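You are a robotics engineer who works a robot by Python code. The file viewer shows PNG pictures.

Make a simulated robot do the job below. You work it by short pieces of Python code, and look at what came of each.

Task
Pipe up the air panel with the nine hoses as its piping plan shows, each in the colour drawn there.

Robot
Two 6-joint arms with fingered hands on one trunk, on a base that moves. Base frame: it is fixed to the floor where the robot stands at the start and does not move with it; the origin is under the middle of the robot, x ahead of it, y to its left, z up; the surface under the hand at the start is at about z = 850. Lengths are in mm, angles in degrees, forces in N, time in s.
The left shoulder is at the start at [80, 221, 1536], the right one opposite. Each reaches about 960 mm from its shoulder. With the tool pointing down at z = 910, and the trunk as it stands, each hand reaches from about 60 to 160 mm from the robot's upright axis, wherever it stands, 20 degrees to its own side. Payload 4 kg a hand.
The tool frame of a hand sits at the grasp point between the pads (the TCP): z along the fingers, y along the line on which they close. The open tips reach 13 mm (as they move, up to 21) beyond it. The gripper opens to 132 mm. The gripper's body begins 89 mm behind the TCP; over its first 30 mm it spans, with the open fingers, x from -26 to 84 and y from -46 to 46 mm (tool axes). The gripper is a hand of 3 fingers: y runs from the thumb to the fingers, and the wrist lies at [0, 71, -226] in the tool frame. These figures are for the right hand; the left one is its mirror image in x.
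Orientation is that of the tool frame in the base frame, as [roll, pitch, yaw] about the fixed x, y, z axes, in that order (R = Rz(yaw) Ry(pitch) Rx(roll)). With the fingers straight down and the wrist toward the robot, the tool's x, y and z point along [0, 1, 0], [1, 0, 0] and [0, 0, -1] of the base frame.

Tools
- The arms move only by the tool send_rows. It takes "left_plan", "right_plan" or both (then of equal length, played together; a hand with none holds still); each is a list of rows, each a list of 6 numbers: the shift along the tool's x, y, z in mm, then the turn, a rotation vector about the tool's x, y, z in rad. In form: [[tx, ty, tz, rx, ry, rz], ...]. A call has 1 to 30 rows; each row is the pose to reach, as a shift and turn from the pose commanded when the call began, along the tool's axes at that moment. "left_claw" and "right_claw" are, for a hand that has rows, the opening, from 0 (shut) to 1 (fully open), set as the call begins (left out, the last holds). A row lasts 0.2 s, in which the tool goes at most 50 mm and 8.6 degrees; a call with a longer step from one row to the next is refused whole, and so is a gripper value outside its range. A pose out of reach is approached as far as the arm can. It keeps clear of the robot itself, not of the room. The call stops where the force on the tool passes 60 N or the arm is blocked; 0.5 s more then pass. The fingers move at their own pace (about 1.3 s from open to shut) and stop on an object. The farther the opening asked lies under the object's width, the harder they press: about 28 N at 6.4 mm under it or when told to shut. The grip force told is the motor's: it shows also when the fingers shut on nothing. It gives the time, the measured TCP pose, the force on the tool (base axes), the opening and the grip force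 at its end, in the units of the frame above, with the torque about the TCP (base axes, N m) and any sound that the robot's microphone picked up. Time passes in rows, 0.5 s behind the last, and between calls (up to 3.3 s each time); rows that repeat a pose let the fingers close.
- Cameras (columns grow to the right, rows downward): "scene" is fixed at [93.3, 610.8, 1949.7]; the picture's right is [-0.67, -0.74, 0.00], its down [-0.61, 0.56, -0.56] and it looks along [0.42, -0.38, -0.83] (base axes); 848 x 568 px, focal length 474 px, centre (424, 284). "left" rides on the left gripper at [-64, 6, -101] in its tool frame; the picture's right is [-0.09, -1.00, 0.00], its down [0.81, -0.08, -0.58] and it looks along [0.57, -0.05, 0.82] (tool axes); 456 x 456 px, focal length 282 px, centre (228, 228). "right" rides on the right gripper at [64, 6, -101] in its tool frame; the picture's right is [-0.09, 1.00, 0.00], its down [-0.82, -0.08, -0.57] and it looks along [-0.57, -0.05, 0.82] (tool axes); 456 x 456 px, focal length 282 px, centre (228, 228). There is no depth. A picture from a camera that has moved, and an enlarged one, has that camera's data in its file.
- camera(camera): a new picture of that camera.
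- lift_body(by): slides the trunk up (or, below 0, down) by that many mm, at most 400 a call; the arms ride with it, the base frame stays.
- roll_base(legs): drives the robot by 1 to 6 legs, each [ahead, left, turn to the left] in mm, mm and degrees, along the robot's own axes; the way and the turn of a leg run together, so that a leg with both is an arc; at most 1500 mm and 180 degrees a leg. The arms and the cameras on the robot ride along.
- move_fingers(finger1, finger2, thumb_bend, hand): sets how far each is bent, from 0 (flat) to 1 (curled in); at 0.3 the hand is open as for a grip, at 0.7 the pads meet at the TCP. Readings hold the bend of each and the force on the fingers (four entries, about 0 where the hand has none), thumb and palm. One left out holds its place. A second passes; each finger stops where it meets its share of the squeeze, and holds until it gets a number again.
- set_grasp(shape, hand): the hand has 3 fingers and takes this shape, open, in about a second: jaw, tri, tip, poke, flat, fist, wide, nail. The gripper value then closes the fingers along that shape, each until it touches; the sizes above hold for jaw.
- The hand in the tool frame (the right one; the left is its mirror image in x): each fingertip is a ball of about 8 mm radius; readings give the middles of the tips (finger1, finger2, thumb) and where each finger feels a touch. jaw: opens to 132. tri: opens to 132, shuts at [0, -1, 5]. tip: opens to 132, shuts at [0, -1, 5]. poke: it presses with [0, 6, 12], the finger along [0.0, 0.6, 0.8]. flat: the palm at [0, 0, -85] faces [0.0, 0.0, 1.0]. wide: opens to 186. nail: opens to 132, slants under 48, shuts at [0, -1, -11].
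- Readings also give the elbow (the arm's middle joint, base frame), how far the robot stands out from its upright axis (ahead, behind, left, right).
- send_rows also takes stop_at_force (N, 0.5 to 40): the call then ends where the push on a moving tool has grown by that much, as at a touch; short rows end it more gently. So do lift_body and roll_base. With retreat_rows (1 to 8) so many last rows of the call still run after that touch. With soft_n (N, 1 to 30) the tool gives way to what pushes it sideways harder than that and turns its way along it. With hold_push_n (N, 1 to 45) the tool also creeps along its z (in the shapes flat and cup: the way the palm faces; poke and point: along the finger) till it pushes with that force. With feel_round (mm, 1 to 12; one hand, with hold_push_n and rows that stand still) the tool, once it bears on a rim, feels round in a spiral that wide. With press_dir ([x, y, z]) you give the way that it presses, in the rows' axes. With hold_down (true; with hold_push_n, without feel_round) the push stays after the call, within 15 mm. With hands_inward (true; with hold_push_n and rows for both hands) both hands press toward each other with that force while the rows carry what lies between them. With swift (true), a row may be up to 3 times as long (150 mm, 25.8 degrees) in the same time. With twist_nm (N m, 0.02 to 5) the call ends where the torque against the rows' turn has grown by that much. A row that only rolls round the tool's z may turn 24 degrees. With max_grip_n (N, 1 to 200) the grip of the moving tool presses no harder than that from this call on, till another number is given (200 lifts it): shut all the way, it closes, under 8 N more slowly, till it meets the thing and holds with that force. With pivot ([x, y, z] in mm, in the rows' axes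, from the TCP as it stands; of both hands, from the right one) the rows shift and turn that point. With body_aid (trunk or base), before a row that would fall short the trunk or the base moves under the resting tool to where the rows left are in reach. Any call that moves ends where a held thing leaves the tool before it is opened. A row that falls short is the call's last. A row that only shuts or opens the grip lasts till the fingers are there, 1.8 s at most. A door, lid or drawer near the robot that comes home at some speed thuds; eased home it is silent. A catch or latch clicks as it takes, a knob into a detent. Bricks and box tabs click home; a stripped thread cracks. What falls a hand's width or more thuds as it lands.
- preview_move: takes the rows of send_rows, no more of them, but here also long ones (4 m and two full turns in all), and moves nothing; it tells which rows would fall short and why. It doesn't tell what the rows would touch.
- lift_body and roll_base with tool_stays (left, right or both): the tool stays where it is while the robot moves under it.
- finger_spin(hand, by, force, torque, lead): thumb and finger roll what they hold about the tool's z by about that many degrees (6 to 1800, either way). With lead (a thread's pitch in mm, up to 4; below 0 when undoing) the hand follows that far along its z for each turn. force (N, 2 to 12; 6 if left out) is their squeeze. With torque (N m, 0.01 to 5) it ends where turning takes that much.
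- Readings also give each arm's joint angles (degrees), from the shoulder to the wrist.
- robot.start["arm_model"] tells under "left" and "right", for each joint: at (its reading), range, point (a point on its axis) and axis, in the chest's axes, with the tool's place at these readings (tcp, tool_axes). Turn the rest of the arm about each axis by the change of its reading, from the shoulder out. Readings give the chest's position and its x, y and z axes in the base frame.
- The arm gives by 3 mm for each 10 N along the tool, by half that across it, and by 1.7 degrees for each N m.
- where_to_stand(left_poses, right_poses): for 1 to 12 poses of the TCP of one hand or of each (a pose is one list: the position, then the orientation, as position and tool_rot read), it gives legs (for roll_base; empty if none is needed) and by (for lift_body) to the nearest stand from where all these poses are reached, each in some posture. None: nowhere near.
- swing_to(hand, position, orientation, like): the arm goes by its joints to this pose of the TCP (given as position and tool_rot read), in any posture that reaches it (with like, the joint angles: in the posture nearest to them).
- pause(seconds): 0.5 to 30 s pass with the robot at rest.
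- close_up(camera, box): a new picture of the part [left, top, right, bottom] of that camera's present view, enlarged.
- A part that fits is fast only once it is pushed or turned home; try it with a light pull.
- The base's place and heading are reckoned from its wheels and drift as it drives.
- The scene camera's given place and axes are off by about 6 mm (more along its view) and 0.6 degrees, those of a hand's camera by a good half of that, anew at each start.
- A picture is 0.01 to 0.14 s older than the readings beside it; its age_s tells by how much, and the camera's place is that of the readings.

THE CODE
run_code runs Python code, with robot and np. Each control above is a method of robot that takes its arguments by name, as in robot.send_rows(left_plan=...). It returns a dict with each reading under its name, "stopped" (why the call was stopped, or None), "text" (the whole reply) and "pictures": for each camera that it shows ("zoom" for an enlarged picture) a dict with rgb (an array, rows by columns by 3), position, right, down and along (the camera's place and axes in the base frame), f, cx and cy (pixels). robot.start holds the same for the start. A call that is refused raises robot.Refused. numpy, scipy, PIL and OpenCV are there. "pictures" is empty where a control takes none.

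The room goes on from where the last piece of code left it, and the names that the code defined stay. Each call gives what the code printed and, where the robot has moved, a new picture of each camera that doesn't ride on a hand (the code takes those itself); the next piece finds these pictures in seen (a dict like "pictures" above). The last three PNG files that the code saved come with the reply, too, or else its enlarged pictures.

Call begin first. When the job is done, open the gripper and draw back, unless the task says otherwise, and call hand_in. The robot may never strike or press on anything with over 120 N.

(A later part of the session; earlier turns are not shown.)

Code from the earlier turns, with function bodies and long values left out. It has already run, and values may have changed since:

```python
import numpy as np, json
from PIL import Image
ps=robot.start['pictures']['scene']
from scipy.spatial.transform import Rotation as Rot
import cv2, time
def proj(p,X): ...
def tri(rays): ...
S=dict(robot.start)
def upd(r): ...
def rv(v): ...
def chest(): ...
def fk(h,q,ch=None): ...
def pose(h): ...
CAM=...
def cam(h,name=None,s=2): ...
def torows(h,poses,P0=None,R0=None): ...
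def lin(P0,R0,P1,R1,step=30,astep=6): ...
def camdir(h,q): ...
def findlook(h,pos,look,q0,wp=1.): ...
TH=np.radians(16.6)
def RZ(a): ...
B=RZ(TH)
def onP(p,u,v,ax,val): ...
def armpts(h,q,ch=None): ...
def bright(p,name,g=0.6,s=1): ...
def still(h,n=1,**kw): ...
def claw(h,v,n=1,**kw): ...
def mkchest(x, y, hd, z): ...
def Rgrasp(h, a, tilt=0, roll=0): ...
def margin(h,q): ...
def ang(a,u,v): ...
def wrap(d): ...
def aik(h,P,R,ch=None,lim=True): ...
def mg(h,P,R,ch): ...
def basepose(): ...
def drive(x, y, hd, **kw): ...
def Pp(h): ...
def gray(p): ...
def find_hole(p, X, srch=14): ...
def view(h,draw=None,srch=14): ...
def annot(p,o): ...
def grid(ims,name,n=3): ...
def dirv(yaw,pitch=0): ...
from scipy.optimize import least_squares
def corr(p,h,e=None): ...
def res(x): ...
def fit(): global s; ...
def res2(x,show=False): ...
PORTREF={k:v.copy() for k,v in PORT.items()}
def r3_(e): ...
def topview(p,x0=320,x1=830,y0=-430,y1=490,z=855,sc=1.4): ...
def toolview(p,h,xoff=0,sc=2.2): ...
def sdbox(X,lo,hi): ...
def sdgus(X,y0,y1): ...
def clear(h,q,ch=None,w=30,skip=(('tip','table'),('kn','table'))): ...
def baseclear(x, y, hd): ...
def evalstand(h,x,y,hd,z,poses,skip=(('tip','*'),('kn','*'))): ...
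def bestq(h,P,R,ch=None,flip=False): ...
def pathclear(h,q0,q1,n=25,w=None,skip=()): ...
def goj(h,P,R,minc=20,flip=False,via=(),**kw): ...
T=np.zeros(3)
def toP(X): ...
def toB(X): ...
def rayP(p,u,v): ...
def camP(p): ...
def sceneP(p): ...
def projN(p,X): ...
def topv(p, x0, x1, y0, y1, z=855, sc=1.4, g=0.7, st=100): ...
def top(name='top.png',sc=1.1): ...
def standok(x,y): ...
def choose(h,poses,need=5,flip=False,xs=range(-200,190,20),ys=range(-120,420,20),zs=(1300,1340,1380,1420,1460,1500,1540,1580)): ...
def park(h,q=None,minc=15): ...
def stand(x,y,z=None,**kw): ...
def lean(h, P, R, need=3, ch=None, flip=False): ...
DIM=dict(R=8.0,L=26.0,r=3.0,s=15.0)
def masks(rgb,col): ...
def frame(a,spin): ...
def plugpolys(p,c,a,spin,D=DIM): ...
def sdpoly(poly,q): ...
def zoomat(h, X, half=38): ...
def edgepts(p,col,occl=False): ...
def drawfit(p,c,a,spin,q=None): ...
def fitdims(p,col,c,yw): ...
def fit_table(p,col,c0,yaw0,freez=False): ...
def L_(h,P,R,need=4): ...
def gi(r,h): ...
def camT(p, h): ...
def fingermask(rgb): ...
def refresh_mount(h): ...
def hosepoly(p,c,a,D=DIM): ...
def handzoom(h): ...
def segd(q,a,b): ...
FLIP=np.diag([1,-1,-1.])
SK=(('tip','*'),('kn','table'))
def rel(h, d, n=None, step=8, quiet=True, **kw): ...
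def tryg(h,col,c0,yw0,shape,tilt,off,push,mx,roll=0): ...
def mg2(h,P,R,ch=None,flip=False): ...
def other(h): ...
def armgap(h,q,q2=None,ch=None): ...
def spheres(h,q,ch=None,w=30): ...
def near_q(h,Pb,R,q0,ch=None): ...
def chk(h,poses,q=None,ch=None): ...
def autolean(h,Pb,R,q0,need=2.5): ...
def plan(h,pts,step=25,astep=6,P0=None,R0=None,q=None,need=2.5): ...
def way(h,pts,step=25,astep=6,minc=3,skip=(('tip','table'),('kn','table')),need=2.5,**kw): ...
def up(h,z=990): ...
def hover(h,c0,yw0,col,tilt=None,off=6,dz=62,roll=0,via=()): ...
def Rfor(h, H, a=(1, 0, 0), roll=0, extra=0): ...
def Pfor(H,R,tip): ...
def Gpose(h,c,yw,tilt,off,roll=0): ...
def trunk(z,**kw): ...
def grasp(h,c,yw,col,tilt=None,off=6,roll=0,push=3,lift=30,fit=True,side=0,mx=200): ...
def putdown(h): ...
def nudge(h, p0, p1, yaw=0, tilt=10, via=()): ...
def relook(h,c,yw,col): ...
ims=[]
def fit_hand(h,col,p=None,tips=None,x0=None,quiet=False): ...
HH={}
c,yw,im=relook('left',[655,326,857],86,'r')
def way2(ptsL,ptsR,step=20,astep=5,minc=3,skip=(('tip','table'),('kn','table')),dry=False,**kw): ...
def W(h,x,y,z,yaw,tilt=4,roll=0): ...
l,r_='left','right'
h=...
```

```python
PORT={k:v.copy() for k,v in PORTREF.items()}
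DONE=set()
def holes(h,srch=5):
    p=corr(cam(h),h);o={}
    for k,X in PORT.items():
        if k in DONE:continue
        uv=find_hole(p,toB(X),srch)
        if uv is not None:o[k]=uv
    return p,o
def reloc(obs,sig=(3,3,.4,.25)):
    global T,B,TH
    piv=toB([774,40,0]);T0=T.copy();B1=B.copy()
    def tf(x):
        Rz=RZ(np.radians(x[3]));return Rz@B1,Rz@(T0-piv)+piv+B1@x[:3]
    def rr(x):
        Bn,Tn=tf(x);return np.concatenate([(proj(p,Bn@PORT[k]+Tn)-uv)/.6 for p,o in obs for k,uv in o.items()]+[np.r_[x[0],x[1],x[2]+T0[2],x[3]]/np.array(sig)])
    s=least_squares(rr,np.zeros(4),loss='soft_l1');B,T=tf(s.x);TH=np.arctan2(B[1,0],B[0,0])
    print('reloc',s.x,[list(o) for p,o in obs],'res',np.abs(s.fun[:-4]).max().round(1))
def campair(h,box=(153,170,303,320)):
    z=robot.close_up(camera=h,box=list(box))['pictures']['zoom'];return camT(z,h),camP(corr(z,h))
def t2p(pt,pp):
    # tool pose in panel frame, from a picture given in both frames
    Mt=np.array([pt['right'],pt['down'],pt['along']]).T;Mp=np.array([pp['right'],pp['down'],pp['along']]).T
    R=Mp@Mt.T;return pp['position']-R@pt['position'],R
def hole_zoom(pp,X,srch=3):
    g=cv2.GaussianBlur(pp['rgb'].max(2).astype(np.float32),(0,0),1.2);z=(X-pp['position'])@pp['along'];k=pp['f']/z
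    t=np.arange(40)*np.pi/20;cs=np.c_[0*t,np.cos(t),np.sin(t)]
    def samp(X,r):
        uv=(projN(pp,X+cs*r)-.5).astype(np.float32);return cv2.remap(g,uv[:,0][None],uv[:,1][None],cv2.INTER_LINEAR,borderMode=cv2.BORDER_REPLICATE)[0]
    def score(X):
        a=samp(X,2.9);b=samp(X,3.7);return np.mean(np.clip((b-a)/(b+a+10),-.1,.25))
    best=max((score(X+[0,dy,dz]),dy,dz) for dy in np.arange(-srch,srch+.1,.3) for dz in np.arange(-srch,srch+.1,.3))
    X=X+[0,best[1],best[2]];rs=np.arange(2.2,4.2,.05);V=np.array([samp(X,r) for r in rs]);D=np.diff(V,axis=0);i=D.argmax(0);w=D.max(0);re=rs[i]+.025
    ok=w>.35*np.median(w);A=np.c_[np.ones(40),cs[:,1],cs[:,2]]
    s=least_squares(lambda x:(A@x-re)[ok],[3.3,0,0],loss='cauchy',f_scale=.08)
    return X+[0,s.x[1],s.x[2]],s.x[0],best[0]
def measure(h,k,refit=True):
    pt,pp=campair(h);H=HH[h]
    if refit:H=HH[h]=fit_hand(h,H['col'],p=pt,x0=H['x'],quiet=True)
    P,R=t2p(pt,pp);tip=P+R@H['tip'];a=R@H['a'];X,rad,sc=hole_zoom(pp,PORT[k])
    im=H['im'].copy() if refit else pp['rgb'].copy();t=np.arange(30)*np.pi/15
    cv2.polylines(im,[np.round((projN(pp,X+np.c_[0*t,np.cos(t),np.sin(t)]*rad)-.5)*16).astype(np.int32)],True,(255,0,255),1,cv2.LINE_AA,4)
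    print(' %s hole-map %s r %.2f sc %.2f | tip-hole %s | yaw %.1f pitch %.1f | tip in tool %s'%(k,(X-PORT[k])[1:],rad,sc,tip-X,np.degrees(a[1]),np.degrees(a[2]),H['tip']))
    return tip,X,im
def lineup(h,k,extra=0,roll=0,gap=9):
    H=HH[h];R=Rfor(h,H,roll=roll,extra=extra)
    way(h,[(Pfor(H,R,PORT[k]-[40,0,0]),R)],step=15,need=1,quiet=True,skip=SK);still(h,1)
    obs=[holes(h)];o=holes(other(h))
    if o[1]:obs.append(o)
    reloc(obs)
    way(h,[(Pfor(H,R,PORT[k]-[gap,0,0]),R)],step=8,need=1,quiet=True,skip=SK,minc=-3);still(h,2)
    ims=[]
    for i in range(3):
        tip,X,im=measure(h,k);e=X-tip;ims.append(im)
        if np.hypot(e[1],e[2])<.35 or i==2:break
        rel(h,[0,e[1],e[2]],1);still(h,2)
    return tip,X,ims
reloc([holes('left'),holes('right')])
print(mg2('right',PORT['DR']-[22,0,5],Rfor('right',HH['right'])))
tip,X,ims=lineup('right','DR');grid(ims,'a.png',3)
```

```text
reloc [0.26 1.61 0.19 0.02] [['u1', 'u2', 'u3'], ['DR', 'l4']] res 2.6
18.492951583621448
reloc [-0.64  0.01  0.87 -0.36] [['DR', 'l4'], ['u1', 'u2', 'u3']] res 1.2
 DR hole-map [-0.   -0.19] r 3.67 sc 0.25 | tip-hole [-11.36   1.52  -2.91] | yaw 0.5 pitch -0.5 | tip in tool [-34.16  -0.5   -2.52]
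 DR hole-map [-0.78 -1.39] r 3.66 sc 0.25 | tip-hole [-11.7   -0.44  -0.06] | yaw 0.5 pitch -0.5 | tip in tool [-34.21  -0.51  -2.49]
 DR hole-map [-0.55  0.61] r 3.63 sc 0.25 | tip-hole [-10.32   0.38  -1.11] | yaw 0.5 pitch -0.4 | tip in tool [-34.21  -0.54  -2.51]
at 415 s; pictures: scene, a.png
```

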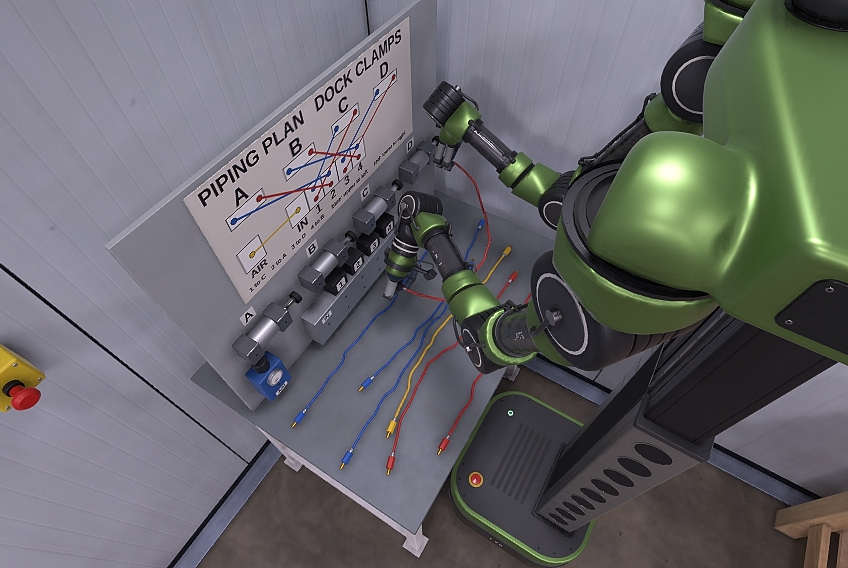

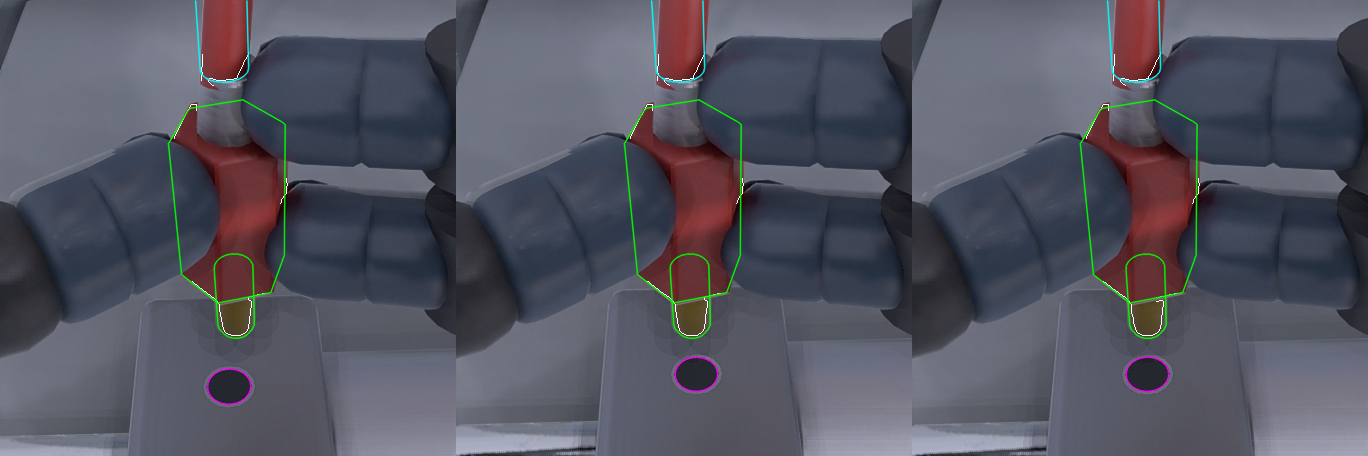

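```python
h='right'
rel(h,[0,-.3,.4],1);still(h,2);P0=Pp(h)
def snd(r): return [l for l in r['text'].split('\n') if 'sound' in l.lower() or 'click' in l.lower() or 'heard' in l.lower()]
def Fp(h): return B.T@np.array(S[h+'_ft_force'])
r=rel(h,[18,0,0],step=1,stop_at_force=3);print(r['stopped'],Pp(h)-P0,Fp(h),snd(r))
pt,pp=campair(h);P,R=t2p(pt,pp);print(P+R@HH[h]['tip']-PORT['DR'])
grid([(255*(pp['rgb']/255)**.75).astype(np.uint8)],'a.png',1)
```

```text
stopped in row 18 (right hand): the force on the tool changed by as much as was asked; the commanded pose now lies on the row's line, as far along as the tool got [16.17  0.81  0.3 ] [-2.37 -0.98 -0.2 ] []
[5.64 1.23 0.41]
at 420 s; pictures: scene, a.png
```

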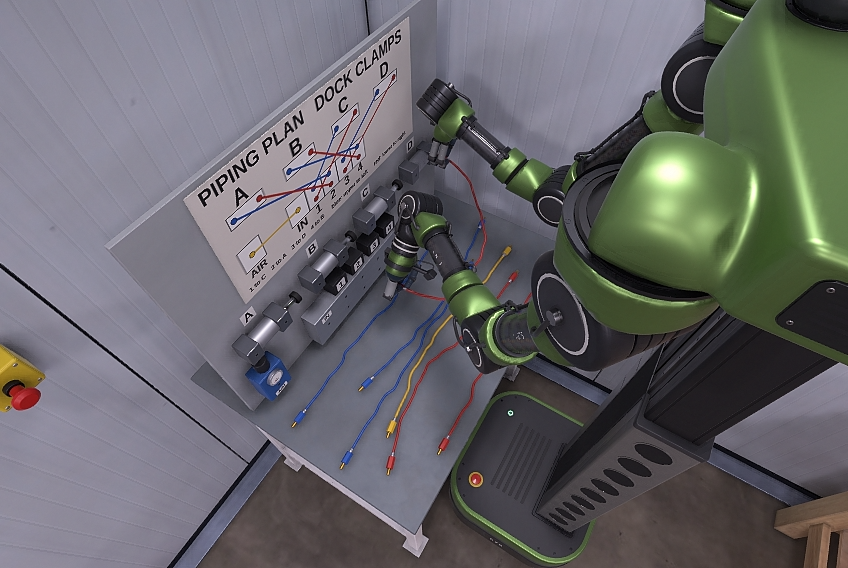

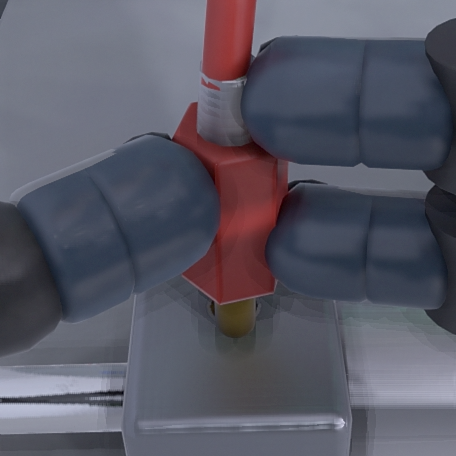

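```python
for i in range(9):
    r=rel(h,[1.5,0,0],2);d=Pp(h)-P0;print(i,d,Fp(h),r[h+'_finger forces'],snd(r),r['stopped'])
    if -Fp(h)[0]>22 or snd(r):break
pt,pp=campair(h);P,R=t2p(pt,pp);print(P+R@HH[h]['tip']-PORT['DR'])
grid([(255*(pp['rgb']/255)**.75).astype(np.uint8)],'a.png',1);print(r['text'][-400:])
```

```text
0 [16.2  0.9  0.4] [-3.23 -0.72 -0.9 ] [9.2, 13.3, 0.1, 0.0, 21.4, 0.0] [] None
1 [16.24  0.68  0.8 ] [-5.92  0.06 -0.2 ] [9.6, 13.6, 0.0, 0.0, 21.1, 0.0] [] None
2 [16.35  0.34  0.3 ] [-7.47  0.82  0.5 ] [10.8, 13.7, 0.0, 0.1, 20.7, 0.0] [] None
3 [16.38  0.43  0.2 ] [-12.62  -0.07   0.2 ] [12.1, 13.6, 0.0, 0.0, 21.1, 0.0] [] None
4 [16.44  0.31  0.1 ] [-14.9   0.7   0.7] [13.9, 13.7, 0.1, 0.1, 20.5, 0.0] [] None
5 [16.54  0.28 -0.1 ] [-19.16   0.38  -0.5 ] [16.8, 14.2, 0.0, 0.0, 21.7, 0.0] [] None
6 [16.75  0.64 -0.2 ] [-20.38   0.11  -0.1 ] [18.3, 14.2, 0.0, 0.0, 22.2, 0.0] [] None
7 [16.78  0.73 -0.5 ] [-26.2   -0.17   0.8 ] [21.4, 14.4, 0.0, 0.0, 22.7, 0.1] [] None
[ 5.74  0.04 -1.62]
 [6.2, 18.8, 0.0, 91.3, -39.3, -97.3, -108.1]
right_elbow: [439.4, -77.4, 1230.2]
right joints allow a turn about the tool's z of: [30.0, -60.0]
trunk travel left (down, up): [-825.0, 15.0]
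robot x, y, heading: [144.3, 83.8, 16.1]
stands out: [621.0, 290.0, 319.0, 415.0]
chest position: [142.7, 80.7, 1572.9]
chest axes: [[0.9593, 0.2822, 0.0017], [-0.2822, 0.9594, 0.0008], [-0.0014, -0.0013, 1.0]]
at 425 s; pictures: scene, a.png
```

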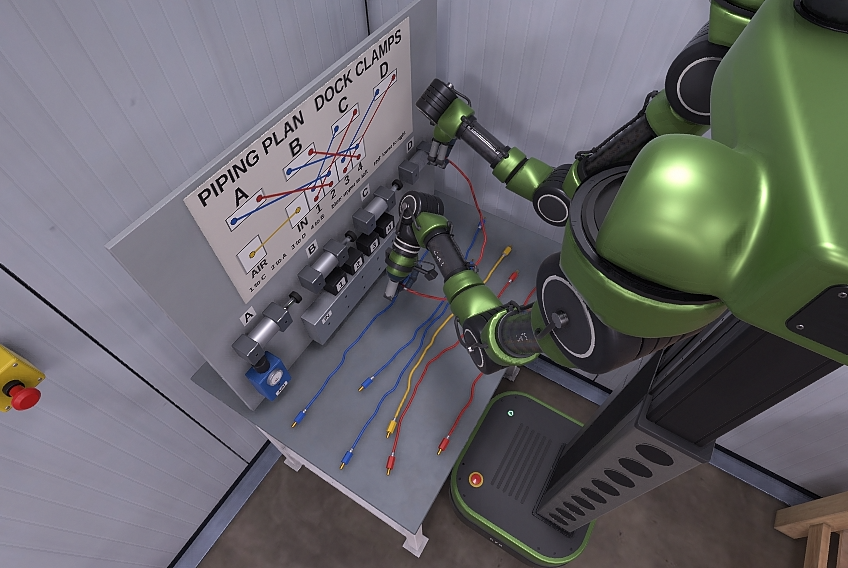

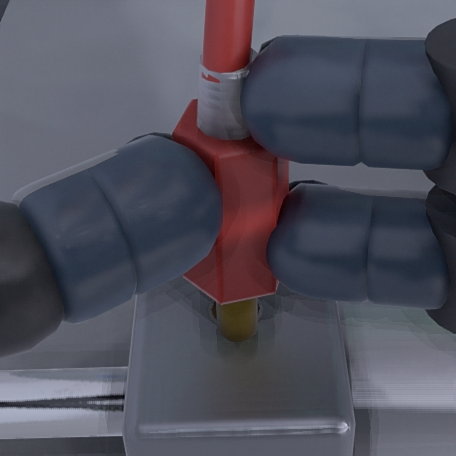

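```python
r=rel(h,[-11,0,0],4);still(h,1);print(Pp(h)-P0,Fp(h))
pt,pp=campair(h,(190,235,266,311))
a=(255*(pp['rgb']/255)**.6).astype(np.uint8)
uv=projN(sceneP(ps),PORT['DR']);zz=robot.close_up(camera='scene',box=[int(uv[0]-30),int(uv[1]-30),int(uv[0]+30),int(uv[1]+30)])['pictures']['zoom']
b=cv2.resize((255*(zz['rgb'][:,140:708]/255)**.6).astype(np.uint8),(456,456))
grid([a,b],'a.png',2)
```

```text
[16.58  0.79  0.2 ] [-3.32  0.03 -0.5 ]
at 426 s; pictures: scene, a.png
```

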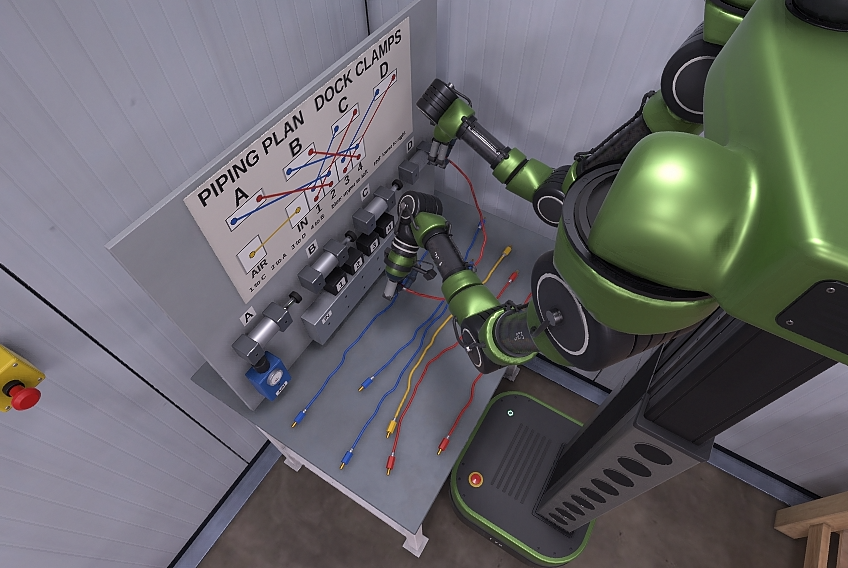

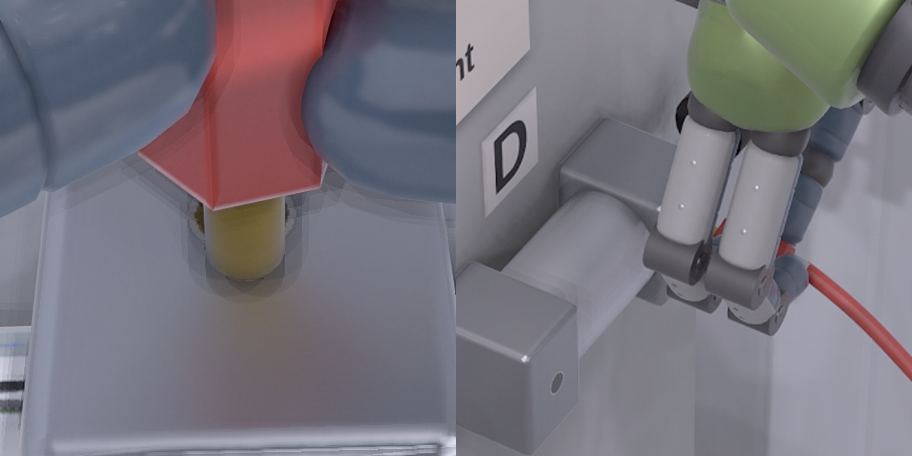

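```python
Pc,Rc=t2p(pt,pp);print('contact TCP',Pc,Pp(h),'tip',Pc+Rc@HH[h]['tip'])
ptc,ppc=campair(h)
rel(h,[-14,0,0],4);still(h,2)
rays=[];
for d in([0,0,0],[0,25,0],[0,0,25],[-20,-50,0],[0,0,-35],[0,50,0],[20,-25,10]):
    rel(h,d,step=12);still(h,2)
    p=camP(corr(cam(h),h));uv=projN(p,PORT['DR'])
    if not(40<uv[0]<416 and 40<uv[1]<416):continue
    u,v=np.round(uv).astype(int);z=camP(corr(robot.close_up(camera=h,box=[int(u-38),int(v-38),int(u+38),int(v+38)])['pictures']['zoom'],h))
    X,rad,sc=hole_zoom(z,PORT['DR'],4);print(X-PORT['DR'],rad.round(3),round(sc,2),z['position'])
    if sc>.15:rays.append((z['position'],(X-z['position'])/np.linalg.norm(X-z['position'])))
print(tri(rays),PORT['DR'])
im=(255*(ptc['rgb']/255)**.6).astype(np.uint8).copy()
for t in S[h+'_fingertips']:
    t=np.array(t);uv=projN(ptc,t);cv2.circle(im,(int(uv[0]),int(uv[1])),int(8*ptc['f']/((t-ptc['position'])@ptc['along'])),(0,255,0),1)
grid([im],'a.png',1)
```

```text
contact TCP [ 745.66 -310.58 1084.77] [ 745.12 -310.22 1086.34] tip [ 779.64 -309.02 1089.26]
[ 0.   -0.14  2.1 ] 3.637 0.25 [ 660.19 -307.59 1185.27]
[ 0.    0.4  -0.73] 3.692 0.24 [ 658.4  -283.01 1183.87]
[ 0.    0.81 -2.67] 3.29 0.03 [ 658.69 -283.82 1208.67]
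[ 0.   -0.16 -0.42] 3.708 0.25 [ 639.14 -331.56 1209.27]
[0.   0.11 1.59] 3.681 0.24 [ 639.75 -332.67 1174.87]
[ 0.  -1.1 -0.9] 3.719 0.23 [ 637.6  -284.33 1174.97]
[ 0.   -0.69  1.62] 3.658 0.25 [ 659.36 -309.02 1185.67]
(array([ 774.  , -308.9 , 1090.34]), [1.222454541949361, 1.2597177524251584, 0.6951229420922616, 0.9256905080046709, 1.4273554157505692, 0.9690813933058767]) [ 774.3  -308.68 1089.57]
at 439 s; pictures: scene, a.png
```

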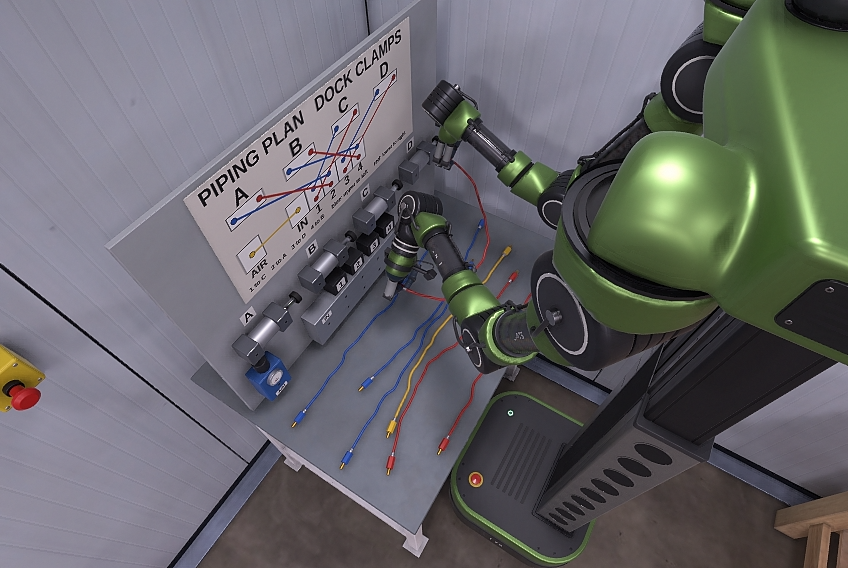

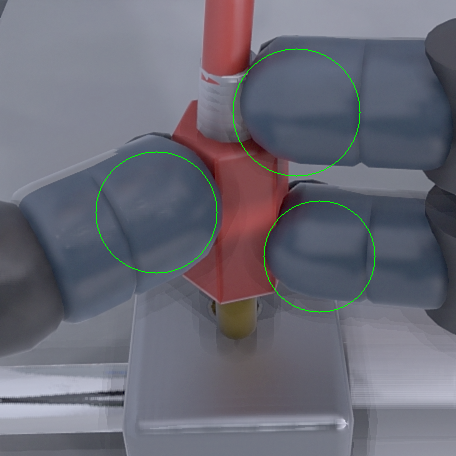

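```python
way(h,[W(h,690,-290,1085,55,4)],quiet=True);still(h,2)
H=HH[h]=fit_hand(h,'r',x0=HH[h]['x'])
pt,pp=campair(h);P,R=t2p(pt,pp);cP=P+R@H['c'];aP=R@H['a'];print(P,Pp(h))
uv=projN(sceneP(ps),cP);zz=sceneP(robot.close_up(camera='scene',box=[int(uv[0]-24),int(uv[1]-24),int(uv[0]+24),int(uv[1]+24)])['pictures']['zoom'])
im=drawfit(zz,cP,aP,0)
for t in S[h+'_fingertips']:
    X=P+R@np.array(t);uv=projN(zz,X);cv2.circle(im,(int(uv[0]),int(uv[1])),int(8*zz['f']/((X-zz['position'])@zz['along'])),(255,255,0),1)
Image.fromarray(im).save('a.png')
```

```text
in hand right : c [-7.19  0.83 -4.07] tip [-34.32  -0.08  -3.42] yaw -1.9 pitch -1.4 spin 48 rms 0.30 n 283 [0.26 0.3 ]
[ 692.43 -289.34 1085.03] [ 693.62 -290.72 1086.04]
at 442 s; pictures: scene, a.png
```

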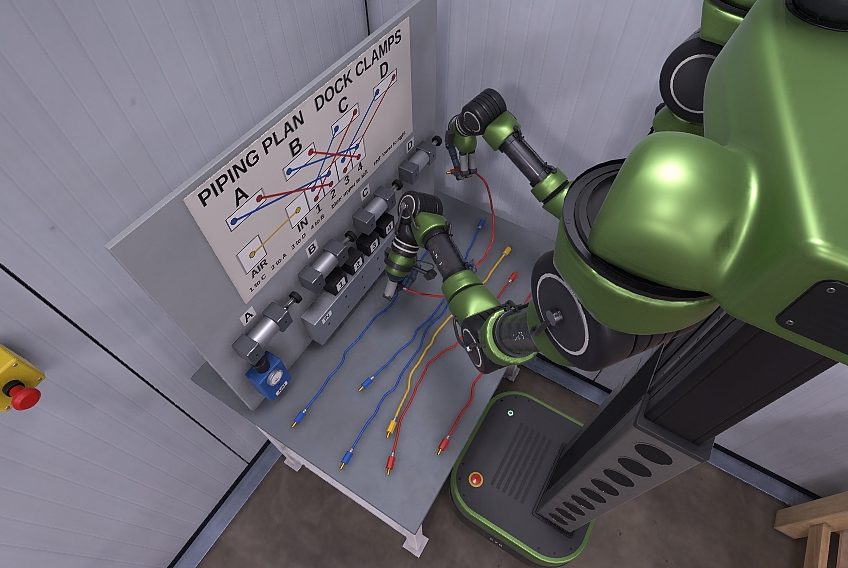

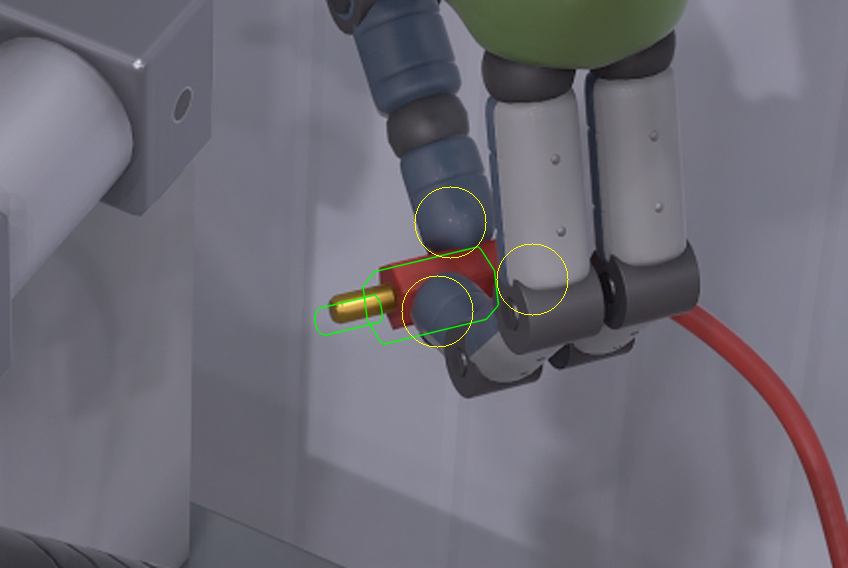

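```python
CAM['right']=(np.array([63.9,6.0,-101.1]),CAM['right'][1]);CAM['left']=(np.array([-63.8,6.1,-101.1]),CAM['left'][1])
_fit_hand=fit_hand
def setdepth(h,H,d):
    p=H['p'];k=d/((H['tip']-p['position'])@p['along']);dt=(H['tip']-p['position'])*(k-1)
    H['tip']=H['tip']+dt;H['c']=H['c']+dt;H['depth']=d;return H
def fit_hand(h,col,p=None,tips=None,x0=None,quiet=False,depth=None,cz=-8.0):
    H=_fit_hand(h,col,p,tips,x0,True);p=H['p']
    if depth is None:
        los=H['tip']-p['position'];depth=(los@p['along'])*(1+(cz-H['c'][2])/los[2])
    setdepth(h,H,depth)
    if not quiet:print('  in hand',h,': c',H['c'],'tip',H['tip'],'yaw %.1f pitch %.1f spin %.0f rms %.2f n %d'%(H['x'][3],H['x'][4],H['x'][5],H['rms'],H['n']))
    return H
def measure(h,k,refit=True):
    pt,pp=campair(h);H=HH[h]
    if refit:H=HH[h]=fit_hand(h,H['col'],p=pt,x0=H['x'],quiet=True,depth=H.get('depth'))
    P,R=t2p(pt,pp);tip=P+R@H['tip'];a=R@H['a'];X,rad,sc=hole_zoom(pp,PORT[k])
    # blend in the depth told by the hole's size
    o=pp['position'];kk=1+.5*(3.68/rad-1) if abs(rad-3.68)<.12 else 1;X0=X;X=o+(X-o)*kk
    im=(255*(pp['rgb']/255)**.75).astype(np.uint8) if not refit else H['im'].copy();t=np.arange(30)*np.pi/15
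    cv2.polylines(im,[np.round((projN(pp,X0+np.c_[0*t,np.cos(t),np.sin(t)]*rad)-.5)*16).astype(np.int32)],True,(255,0,255),1,cv2.LINE_AA,4)
    print(' %s hole-map %s r %.2f sc %.2f | tip-hole %s | yaw %.1f pitch %.1f | tip in tool %s'%(k,(X0-PORT[k])[1:],rad,sc,tip-X,np.degrees(a[1]),np.degrees(a[2]),H['tip']))
    H['los']=(tip-o)/(tip-o)[0];H['dfac']=((tip-o)@pp['along'])/(tip-o)[0]
    return tip,X,im
# depth of the tip from the touch
Hc=_fit_hand(h,'r',p=camT(ptc,h),x0=HH[h]['x']);Pc,Rc=t2p(camT(ptc,h),ppc);tp=Pc+Rc@Hc['tip'];o=ppc['position']
dtouch=((tp-o)@ppc['along'])*(774.3-o[0])/(tp-o)[0];print(dtouch)
HH[h]=setdepth(h,Hc,dtouch);print(HH[h]['c'],HH[h]['tip'])
way(h,[W(h,690,-305,1090,0,4)],quiet=True)
tip,X,ims=lineup('right','DR');grid(ims,'a.png',3)
```

```text
in hand right : c [-8.09  1.63 -4.82] tip [-35.17   0.14  -3.41] yaw -3.2 pitch -3.0 spin 48 rms 0.14 n 244 [0.38 0.04]
133.52275217274234
[-4.25  1.9  -8.62] [-31.32   0.41  -7.2 ]
reloc [ 1.05 -0.39 -0.47  0.03] [['DR', 'l4'], ['u1', 'u2', 'u3']] res 2.6
 DR hole-map [-0.04 -0.13] r 3.70 sc 0.24 | tip-hole [-10.13  -1.79   1.54] | yaw 0.7 pitch 1.4 | tip in tool [-31.71   0.7   -7.46]
 DR hole-map [0.95 0.11] r 3.70 sc 0.24 | tip-hole [-10.62  -0.09  -0.43] | yaw 0.7 pitch 1.5 | tip in tool [-31.73   0.7   -7.47]
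 DR hole-map [-0.31  0.71] r 3.70 sc 0.25 | tip-hole [-9.63  0.44 -0.19] | yaw 0.8 pitch 1.6 | tip in tool [-31.75   0.72  -7.48]
at 450 s; pictures: scene, a.png
```

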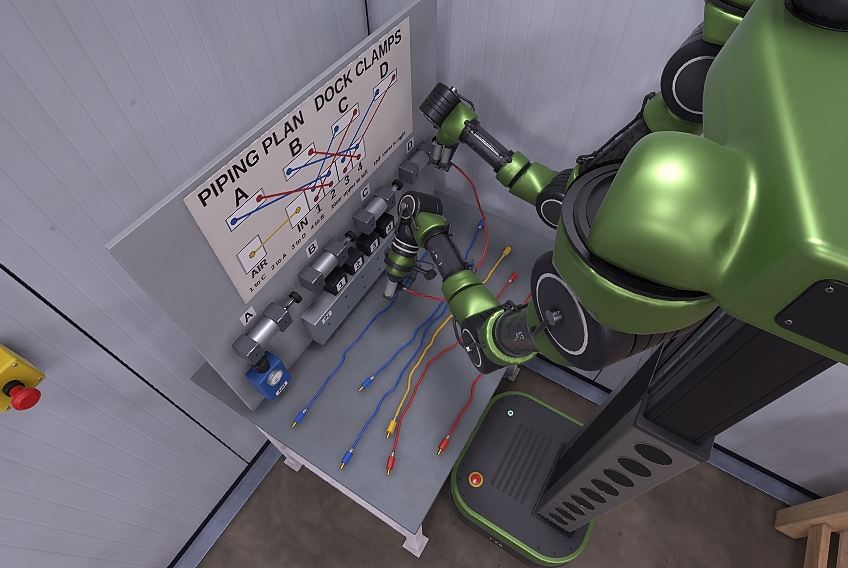

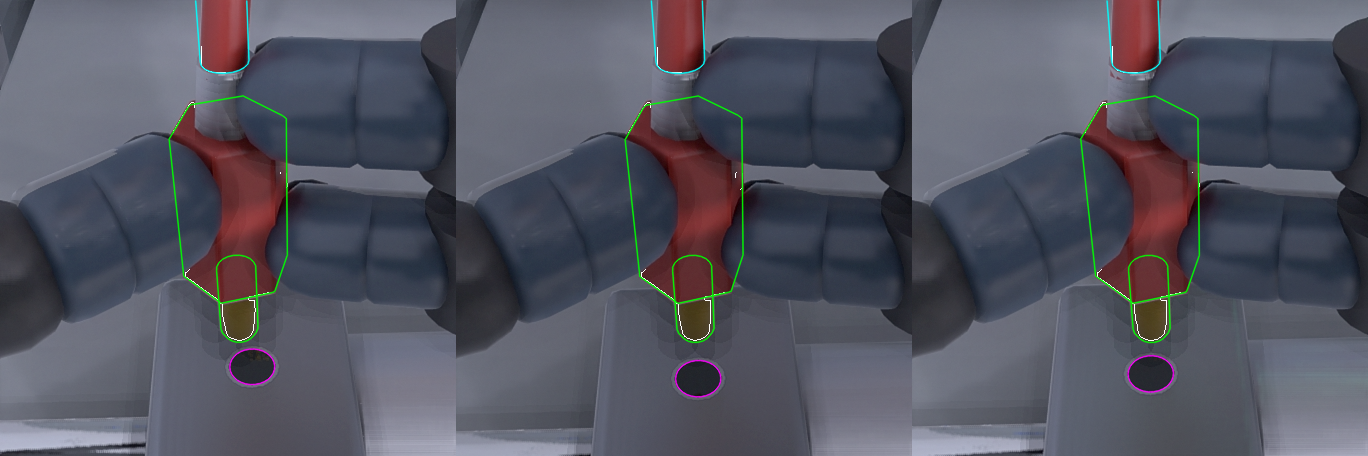

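```python
rel(h,[0,-.3,.2],1);still(h,2);P0=Pp(h)
r=rel(h,[24,0,0],step=1,stop_at_force=3.5);print(r['stopped'],Pp(h)-P0,Fp(h),snd(r))
pt,pp=campair(h);P,R=t2p(pt,pp);print(P+R@HH[h]['tip']-PORT['DR'])
grid([(255*(pp['rgb']/255)**.7).astype(np.uint8)],'a.png',1)
```

```text
stopped in row 16 (right hand): the force on the tool changed by as much as was asked; the commanded pose now lies on the row's line, as far along as the tool got [14.26  0.31  0.8 ] [-0.75  1.36 -0.6 ] []
[ 2.99 -0.09 -0.59]
at 455 s; pictures: scene, a.png
```

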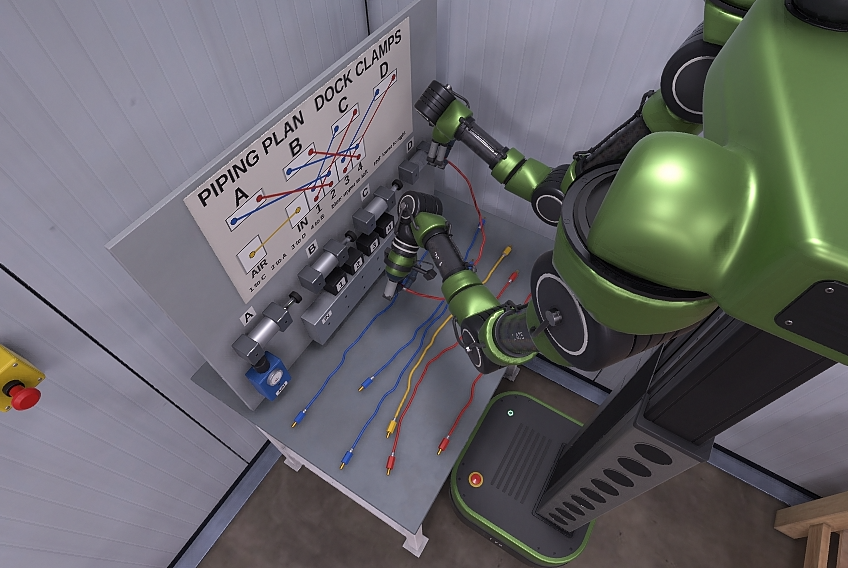

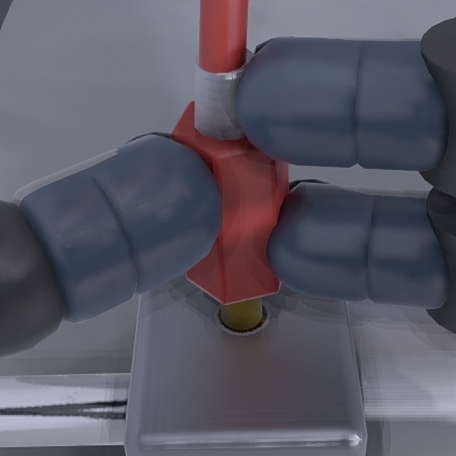

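```python
for i in range(16):
    r=rel(h,[1.5,0,0],2);d=Pp(h)-P0;print(i,d,Fp(h),r[h+'_finger forces'],snd(r),r['stopped'])
    if -Fp(h)[0]>24 or snd(r):break
pt,pp=campair(h);P,R=t2p(pt,pp);print(P+R@HH[h]['tip']-PORT['DR'])
grid([(255*(pp['rgb']/255)**.75).astype(np.uint8)],'a.png',1)
```

```text
0 [14.26  0.31  0.8 ] [-3.67  1.7   0.2 ] [10.9, 15.0, 0.0, 0.0, 21.5, 0.0] [] None
1 [15.49 -0.46  1.  ] [-4.04  1.49  0.8 ] [11.1, 14.9, 0.0, 0.1, 21.5, 0.1] [] None
2 [17.04 -0.5   0.  ] [-3.63  1.48  0.3 ] [10.9, 14.7, 0.0, 0.0, 21.5, 0.0] [] None
3 [17.5  -0.01  1.1 ] [-5.92  2.56  0.5 ] [11.8, 15.2, 0.1, 0.0, 21.0, 0.1] [] None
4 [18.06  0.14  1.3 ] [-8.2  2.6 -0.2] [12.1, 15.3, 0.0, 0.1, 21.5, 0.0] [] None
5 [19.79 -1.09  0.8 ] [-10.15   2.34   0.2 ] [12.7, 15.0, 0.0, 0.0, 21.5, 0.0] [] None
6 [20.02 -0.64 -0.4 ] [-12.99   2.23  -0.2 ] [14.3, 15.4, 0.0, 0.1, 21.5, 0.0] [] None
7 [20.59 -0.49 -0.4 ] [-14.51   1.32   0.  ] [14.9, 15.1, 0.0, 0.1, 21.6, 0.0] [] None
8 [20.36 -0.22  1.  ] [-17.11   2.4    1.5 ] [16.7, 15.4, 0.0, 0.0, 21.4, 0.0] [] None
9 [25.27 -0.51 -0.5 ] [-12.14   3.03   1.1 ] [14.9, 15.3, 0.0, 0.1, 21.7, 0.0] ['heard: snap'] None
[12.8   0.08 -0.42]
at 462 s; pictures: scene, a.png
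```

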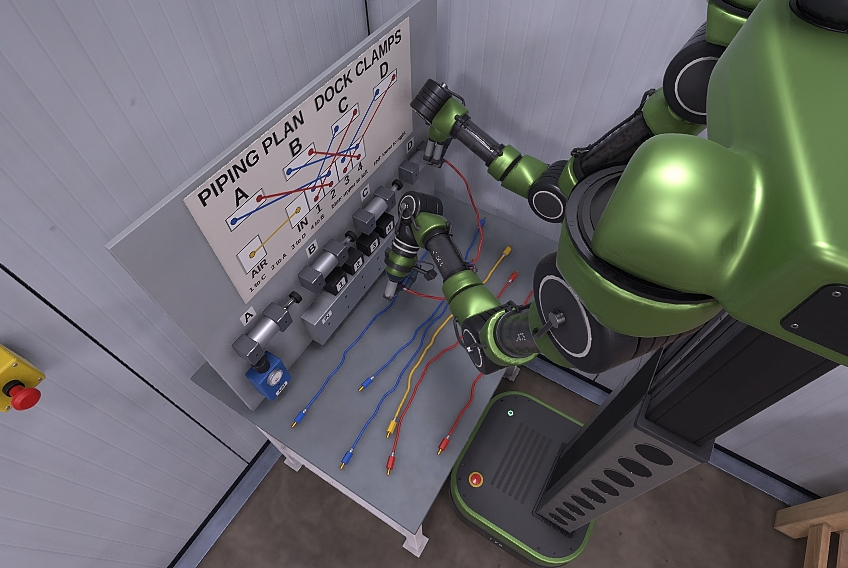

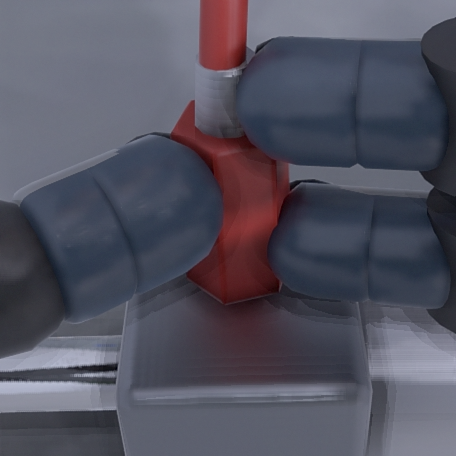

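```python
for i in range(3):
    r=rel(h,[1.5,0,0],2);print(i,Pp(h)-P0,Fp(h),r[h+'_finger forces'],snd(r),r.get(h+'_touch'))
for i in range(7):
    r=rel(h,[-2.2,0,0],2);print(i,Pp(h)-P0,Fp(h),snd(r))
    if Fp(h)[0]>5:break
```

```text
0 [25.4  -0.44 -0.4 ] [-14.96   1.56   0.6 ] [16.2, 15.4, 0.0, 0.0, 22.0, 0.0] [] [[8.7, 6.5, -6.6], [-11.3, 8.2, -6.8], [-2.5, -4.8, -9.3]]
1 [25.55 -0.28 -0.3 ] [-20.69   1.57   0.3 ] [19.2, 15.0, 0.1, 0.0, 22.4, 0.0] [] [[7.7, 6.0, -6.9], [-10.1, 7.5, -6.7], [-2.0, -5.4, -9.0]]
2 [25.58 -0.18 -0.2 ] [-21.7    2.38   0.3 ] [20.5, 15.1, 0.1, 0.1, 22.3, 0.0] [] [[8.2, 5.8, -6.0], [-10.1, 8.2, -6.9], [-2.4, -5.0, -9.5]]
0 [25.55 -0.28 -0.3 ] [-18.73   2.56   2.5 ] []
1 [25.55 -0.28 -0.3 ] [-16.11   2.62   3.2 ] []
2 [25.55 -0.28 -0.3 ] [-9.5   2.78  2.5 ] []
3 [25.48 -0.15 -0.2 ] [-3.26  1.68  0.8 ] []
4 [25.48 -0.15 -0.1 ] [-1.22  1.19  0.3 ] []
5 [25.38 -0.13 -0.1 ] [ 3.81  1.28 -0.1 ] []
6 [24.86 -0.49 -0.2 ] [11.7   1.89 -0.3 ] []
at 468 s; pictures: scene
```

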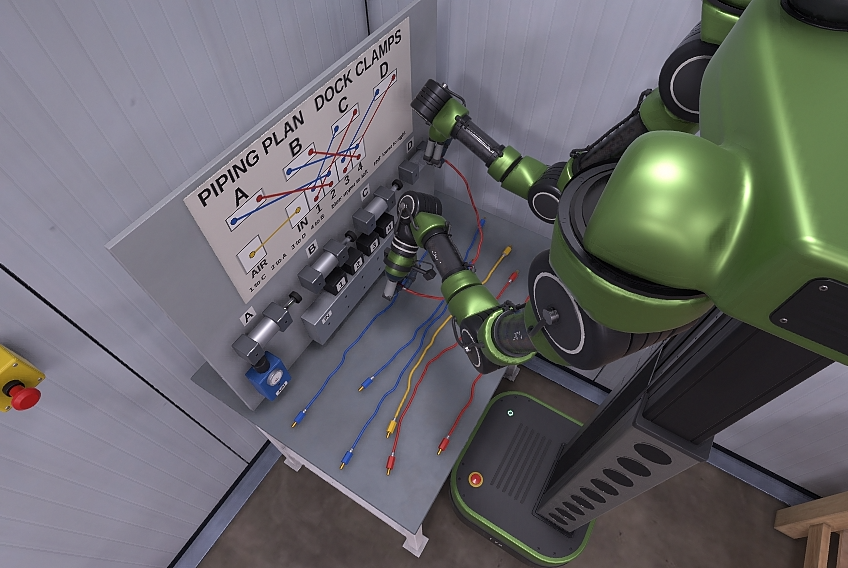

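```python
rel(h,[3.5,0,0],2);print(Fp(h))
claw(h,28/132,3);print(Fp(h));rel(h,[-4,0,32],step=6);print(Fp(h));rel(h,[-20,0,20],step=10)
DONE.add('DR')
def scenezoom(X,half=30,g=.65):
    uv=projN(sceneP(ps),X);zz=sceneP(robot.close_up(camera='scene',box=[int(uv[0]-half),int(uv[1]-half),int(uv[0]+half),int(uv[1]+half)])['pictures']['zoom'])
    return zz
def crop(im,g=.65): return cv2.resize((255*(im[:,140:708]/255)**g).astype(np.uint8),(456,456),interpolation=cv2.INTER_AREA)
zz=scenezoom(PORT['DR'],24);z=zoomat(h,PORT['DR']-[15,0,0],35)
grid([crop(drawfit(zz,PORT['DR']-[13,0,0],dirv(0),0),1),drawfit(z,PORT['DR']-[13,0,0],dirv(0),np.radians(48))],'a.png',2)
```

```text
[5.47 3.4  0.5 ]
[ 0.29 -0.08  0.5 ]
[ 0.1  -1.07  0.7 ]
at 473 s; pictures: scene, a.png
```

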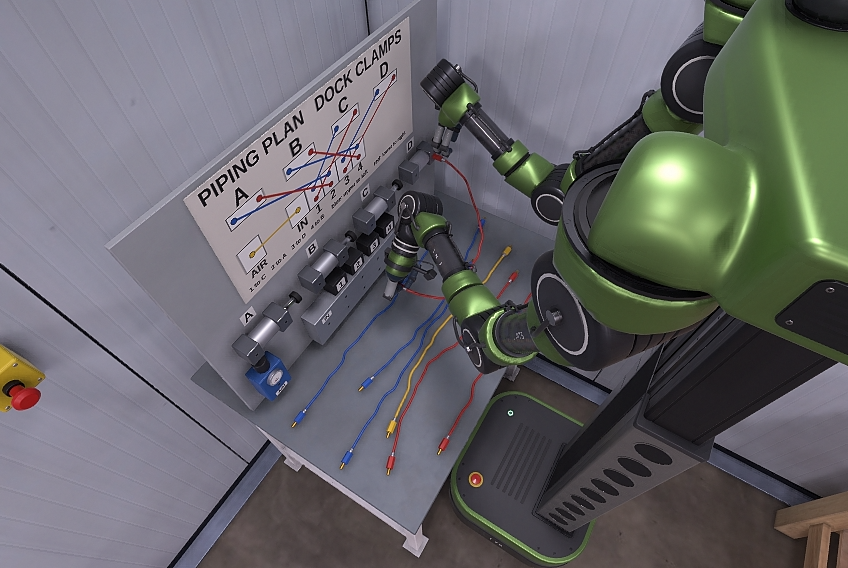

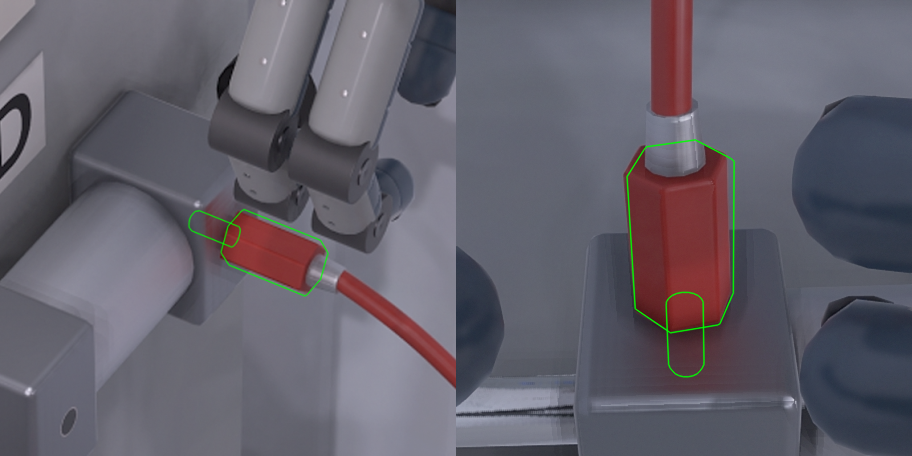

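```python
QHI=[12,-12,0,142,0,-100,-20]
print(toP(fk('right',QHI)[0]),armpts('right',QHI))
way('right',[W('right',650,-300,1170,0,15)],quiet=True);park('right',QHI)
h='left';HH[h]=fit_hand(h,'r',x0=HH[h]['x'])
for ex in(0,2,4):
    R=Rfor(h,HH[h],extra=ex);P=Pfor(HH[h],R,PORT['l3']+[14,0,0]);print(ex,P,np.degrees((B.T@R)[0,2]))
    for z_ in(1460,1480,1500):
        ch=mkchest(*basepose(),z_);q_=bestq(h,P,R,ch);print('   ',z_,round(mg2(h,P,R,ch),1),round(mg2(h,P-[55,0,0],R,ch),1),clear(h,q_,ch,w=8,skip=(('tip','*'),('kn','*'))) if q_ is not None else None)
```

```text
[ 667.75 -247.2  1241.08] {'elbow': array([ 201.9 , -180.84, 1196.92]), 'wrist': array([ 482.27, -240.1 , 1387.46]), 'f': array([ 709.25, -230.65, 1313.4 ]), 't': array([ 650.48, -263.  , 1159.37]), 'cam': array([ 569.48, -186.31, 1272.32])}
  in hand left : c [ 4.96  1.32 -8.  ] tip [32.06  0.05 -6.95] yaw 2.7 pitch -2.2 spin 13 rms 0.27 n 276
0 [756.57 -22.88 897.68] 2.216455179775275
    1460 7.0 4.5 (-12.6, 'flange', 'cyl')
    1480 3.3 7.6 (-13.0, 'wrist', 'cyl')
    1500 -3.6 11.0 (-14.3, 'wrist', 'cyl')
2 [756.87 -22.88 896.57] 4.213201289724004
    1460 8.5 5.2 (-7.2, 'wrist', 'cyl')
    1480 5.2 8.2 (-8.0, 'wrist', 'cyl')
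    1500 0.2 11.4 (-9.1, 'wrist', 'cyl')
4 [757.21 -22.88 895.48] 6.204814262895111
    1460 9.8 5.8 (-1.5, 'wrist', 'cyl')
    1480 6.7 8.8 (-2.3, 'wrist', 'cyl')
    1500 2.5 11.9 (-3.3, 'wrist', 'cyl')
at 478 s; pictures: scene, 554_zoom.png
```

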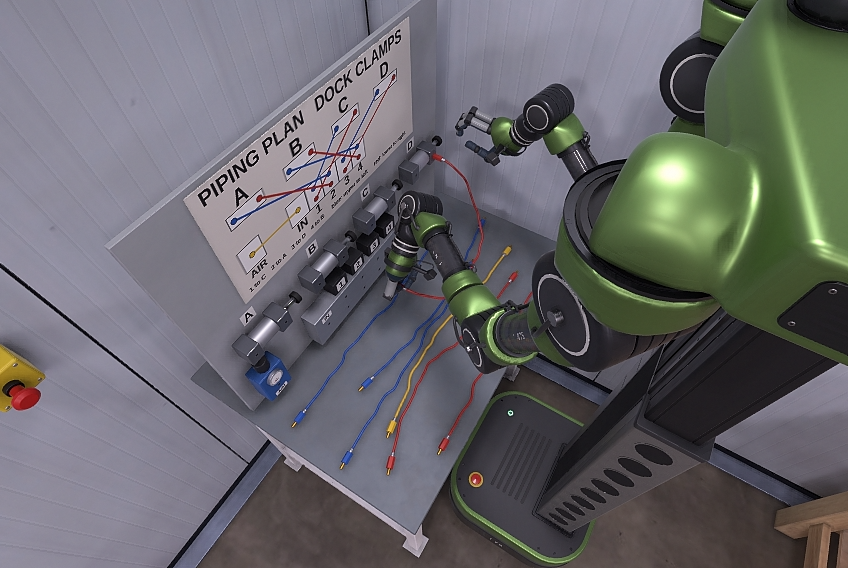

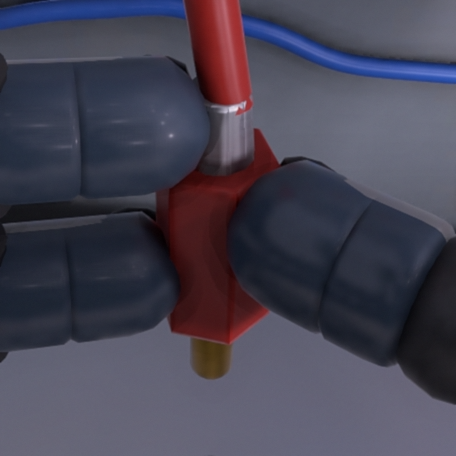

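```python
way(h,[W(h,665,10,1030,0,7)],quiet=True);trunk(1475)
tip,X,ims=lineup('left','l3',extra=5);grid(ims,'a.png',3)
```

```text
reloc [-1.38 -0.04 -0.45  0.15] [['l3'], ['DL']] res 4.5
 l3 hole-map [-0.95  0.24] r 3.74 sc 0.24 | tip-hole [-7.13  1.9  -2.45] | yaw -0.5 pitch 5.7 | tip in tool [32.31  0.3  -7.11]
 l3 hole-map [-0.52  1.52] r 3.70 sc 0.24 | tip-hole [-8.06  0.68 -0.03] | yaw -0.4 pitch 5.8 | tip in tool [32.35  0.28 -7.14]
 l3 hole-map [0.69 0.47] r 3.73 sc 0.23 | tip-hole [-8.33 -1.44  0.15] | yaw -0.4 pitch 6.1 | tip in tool [32.37  0.28 -7.15]
at 487 s; pictures: scene, a.png
```

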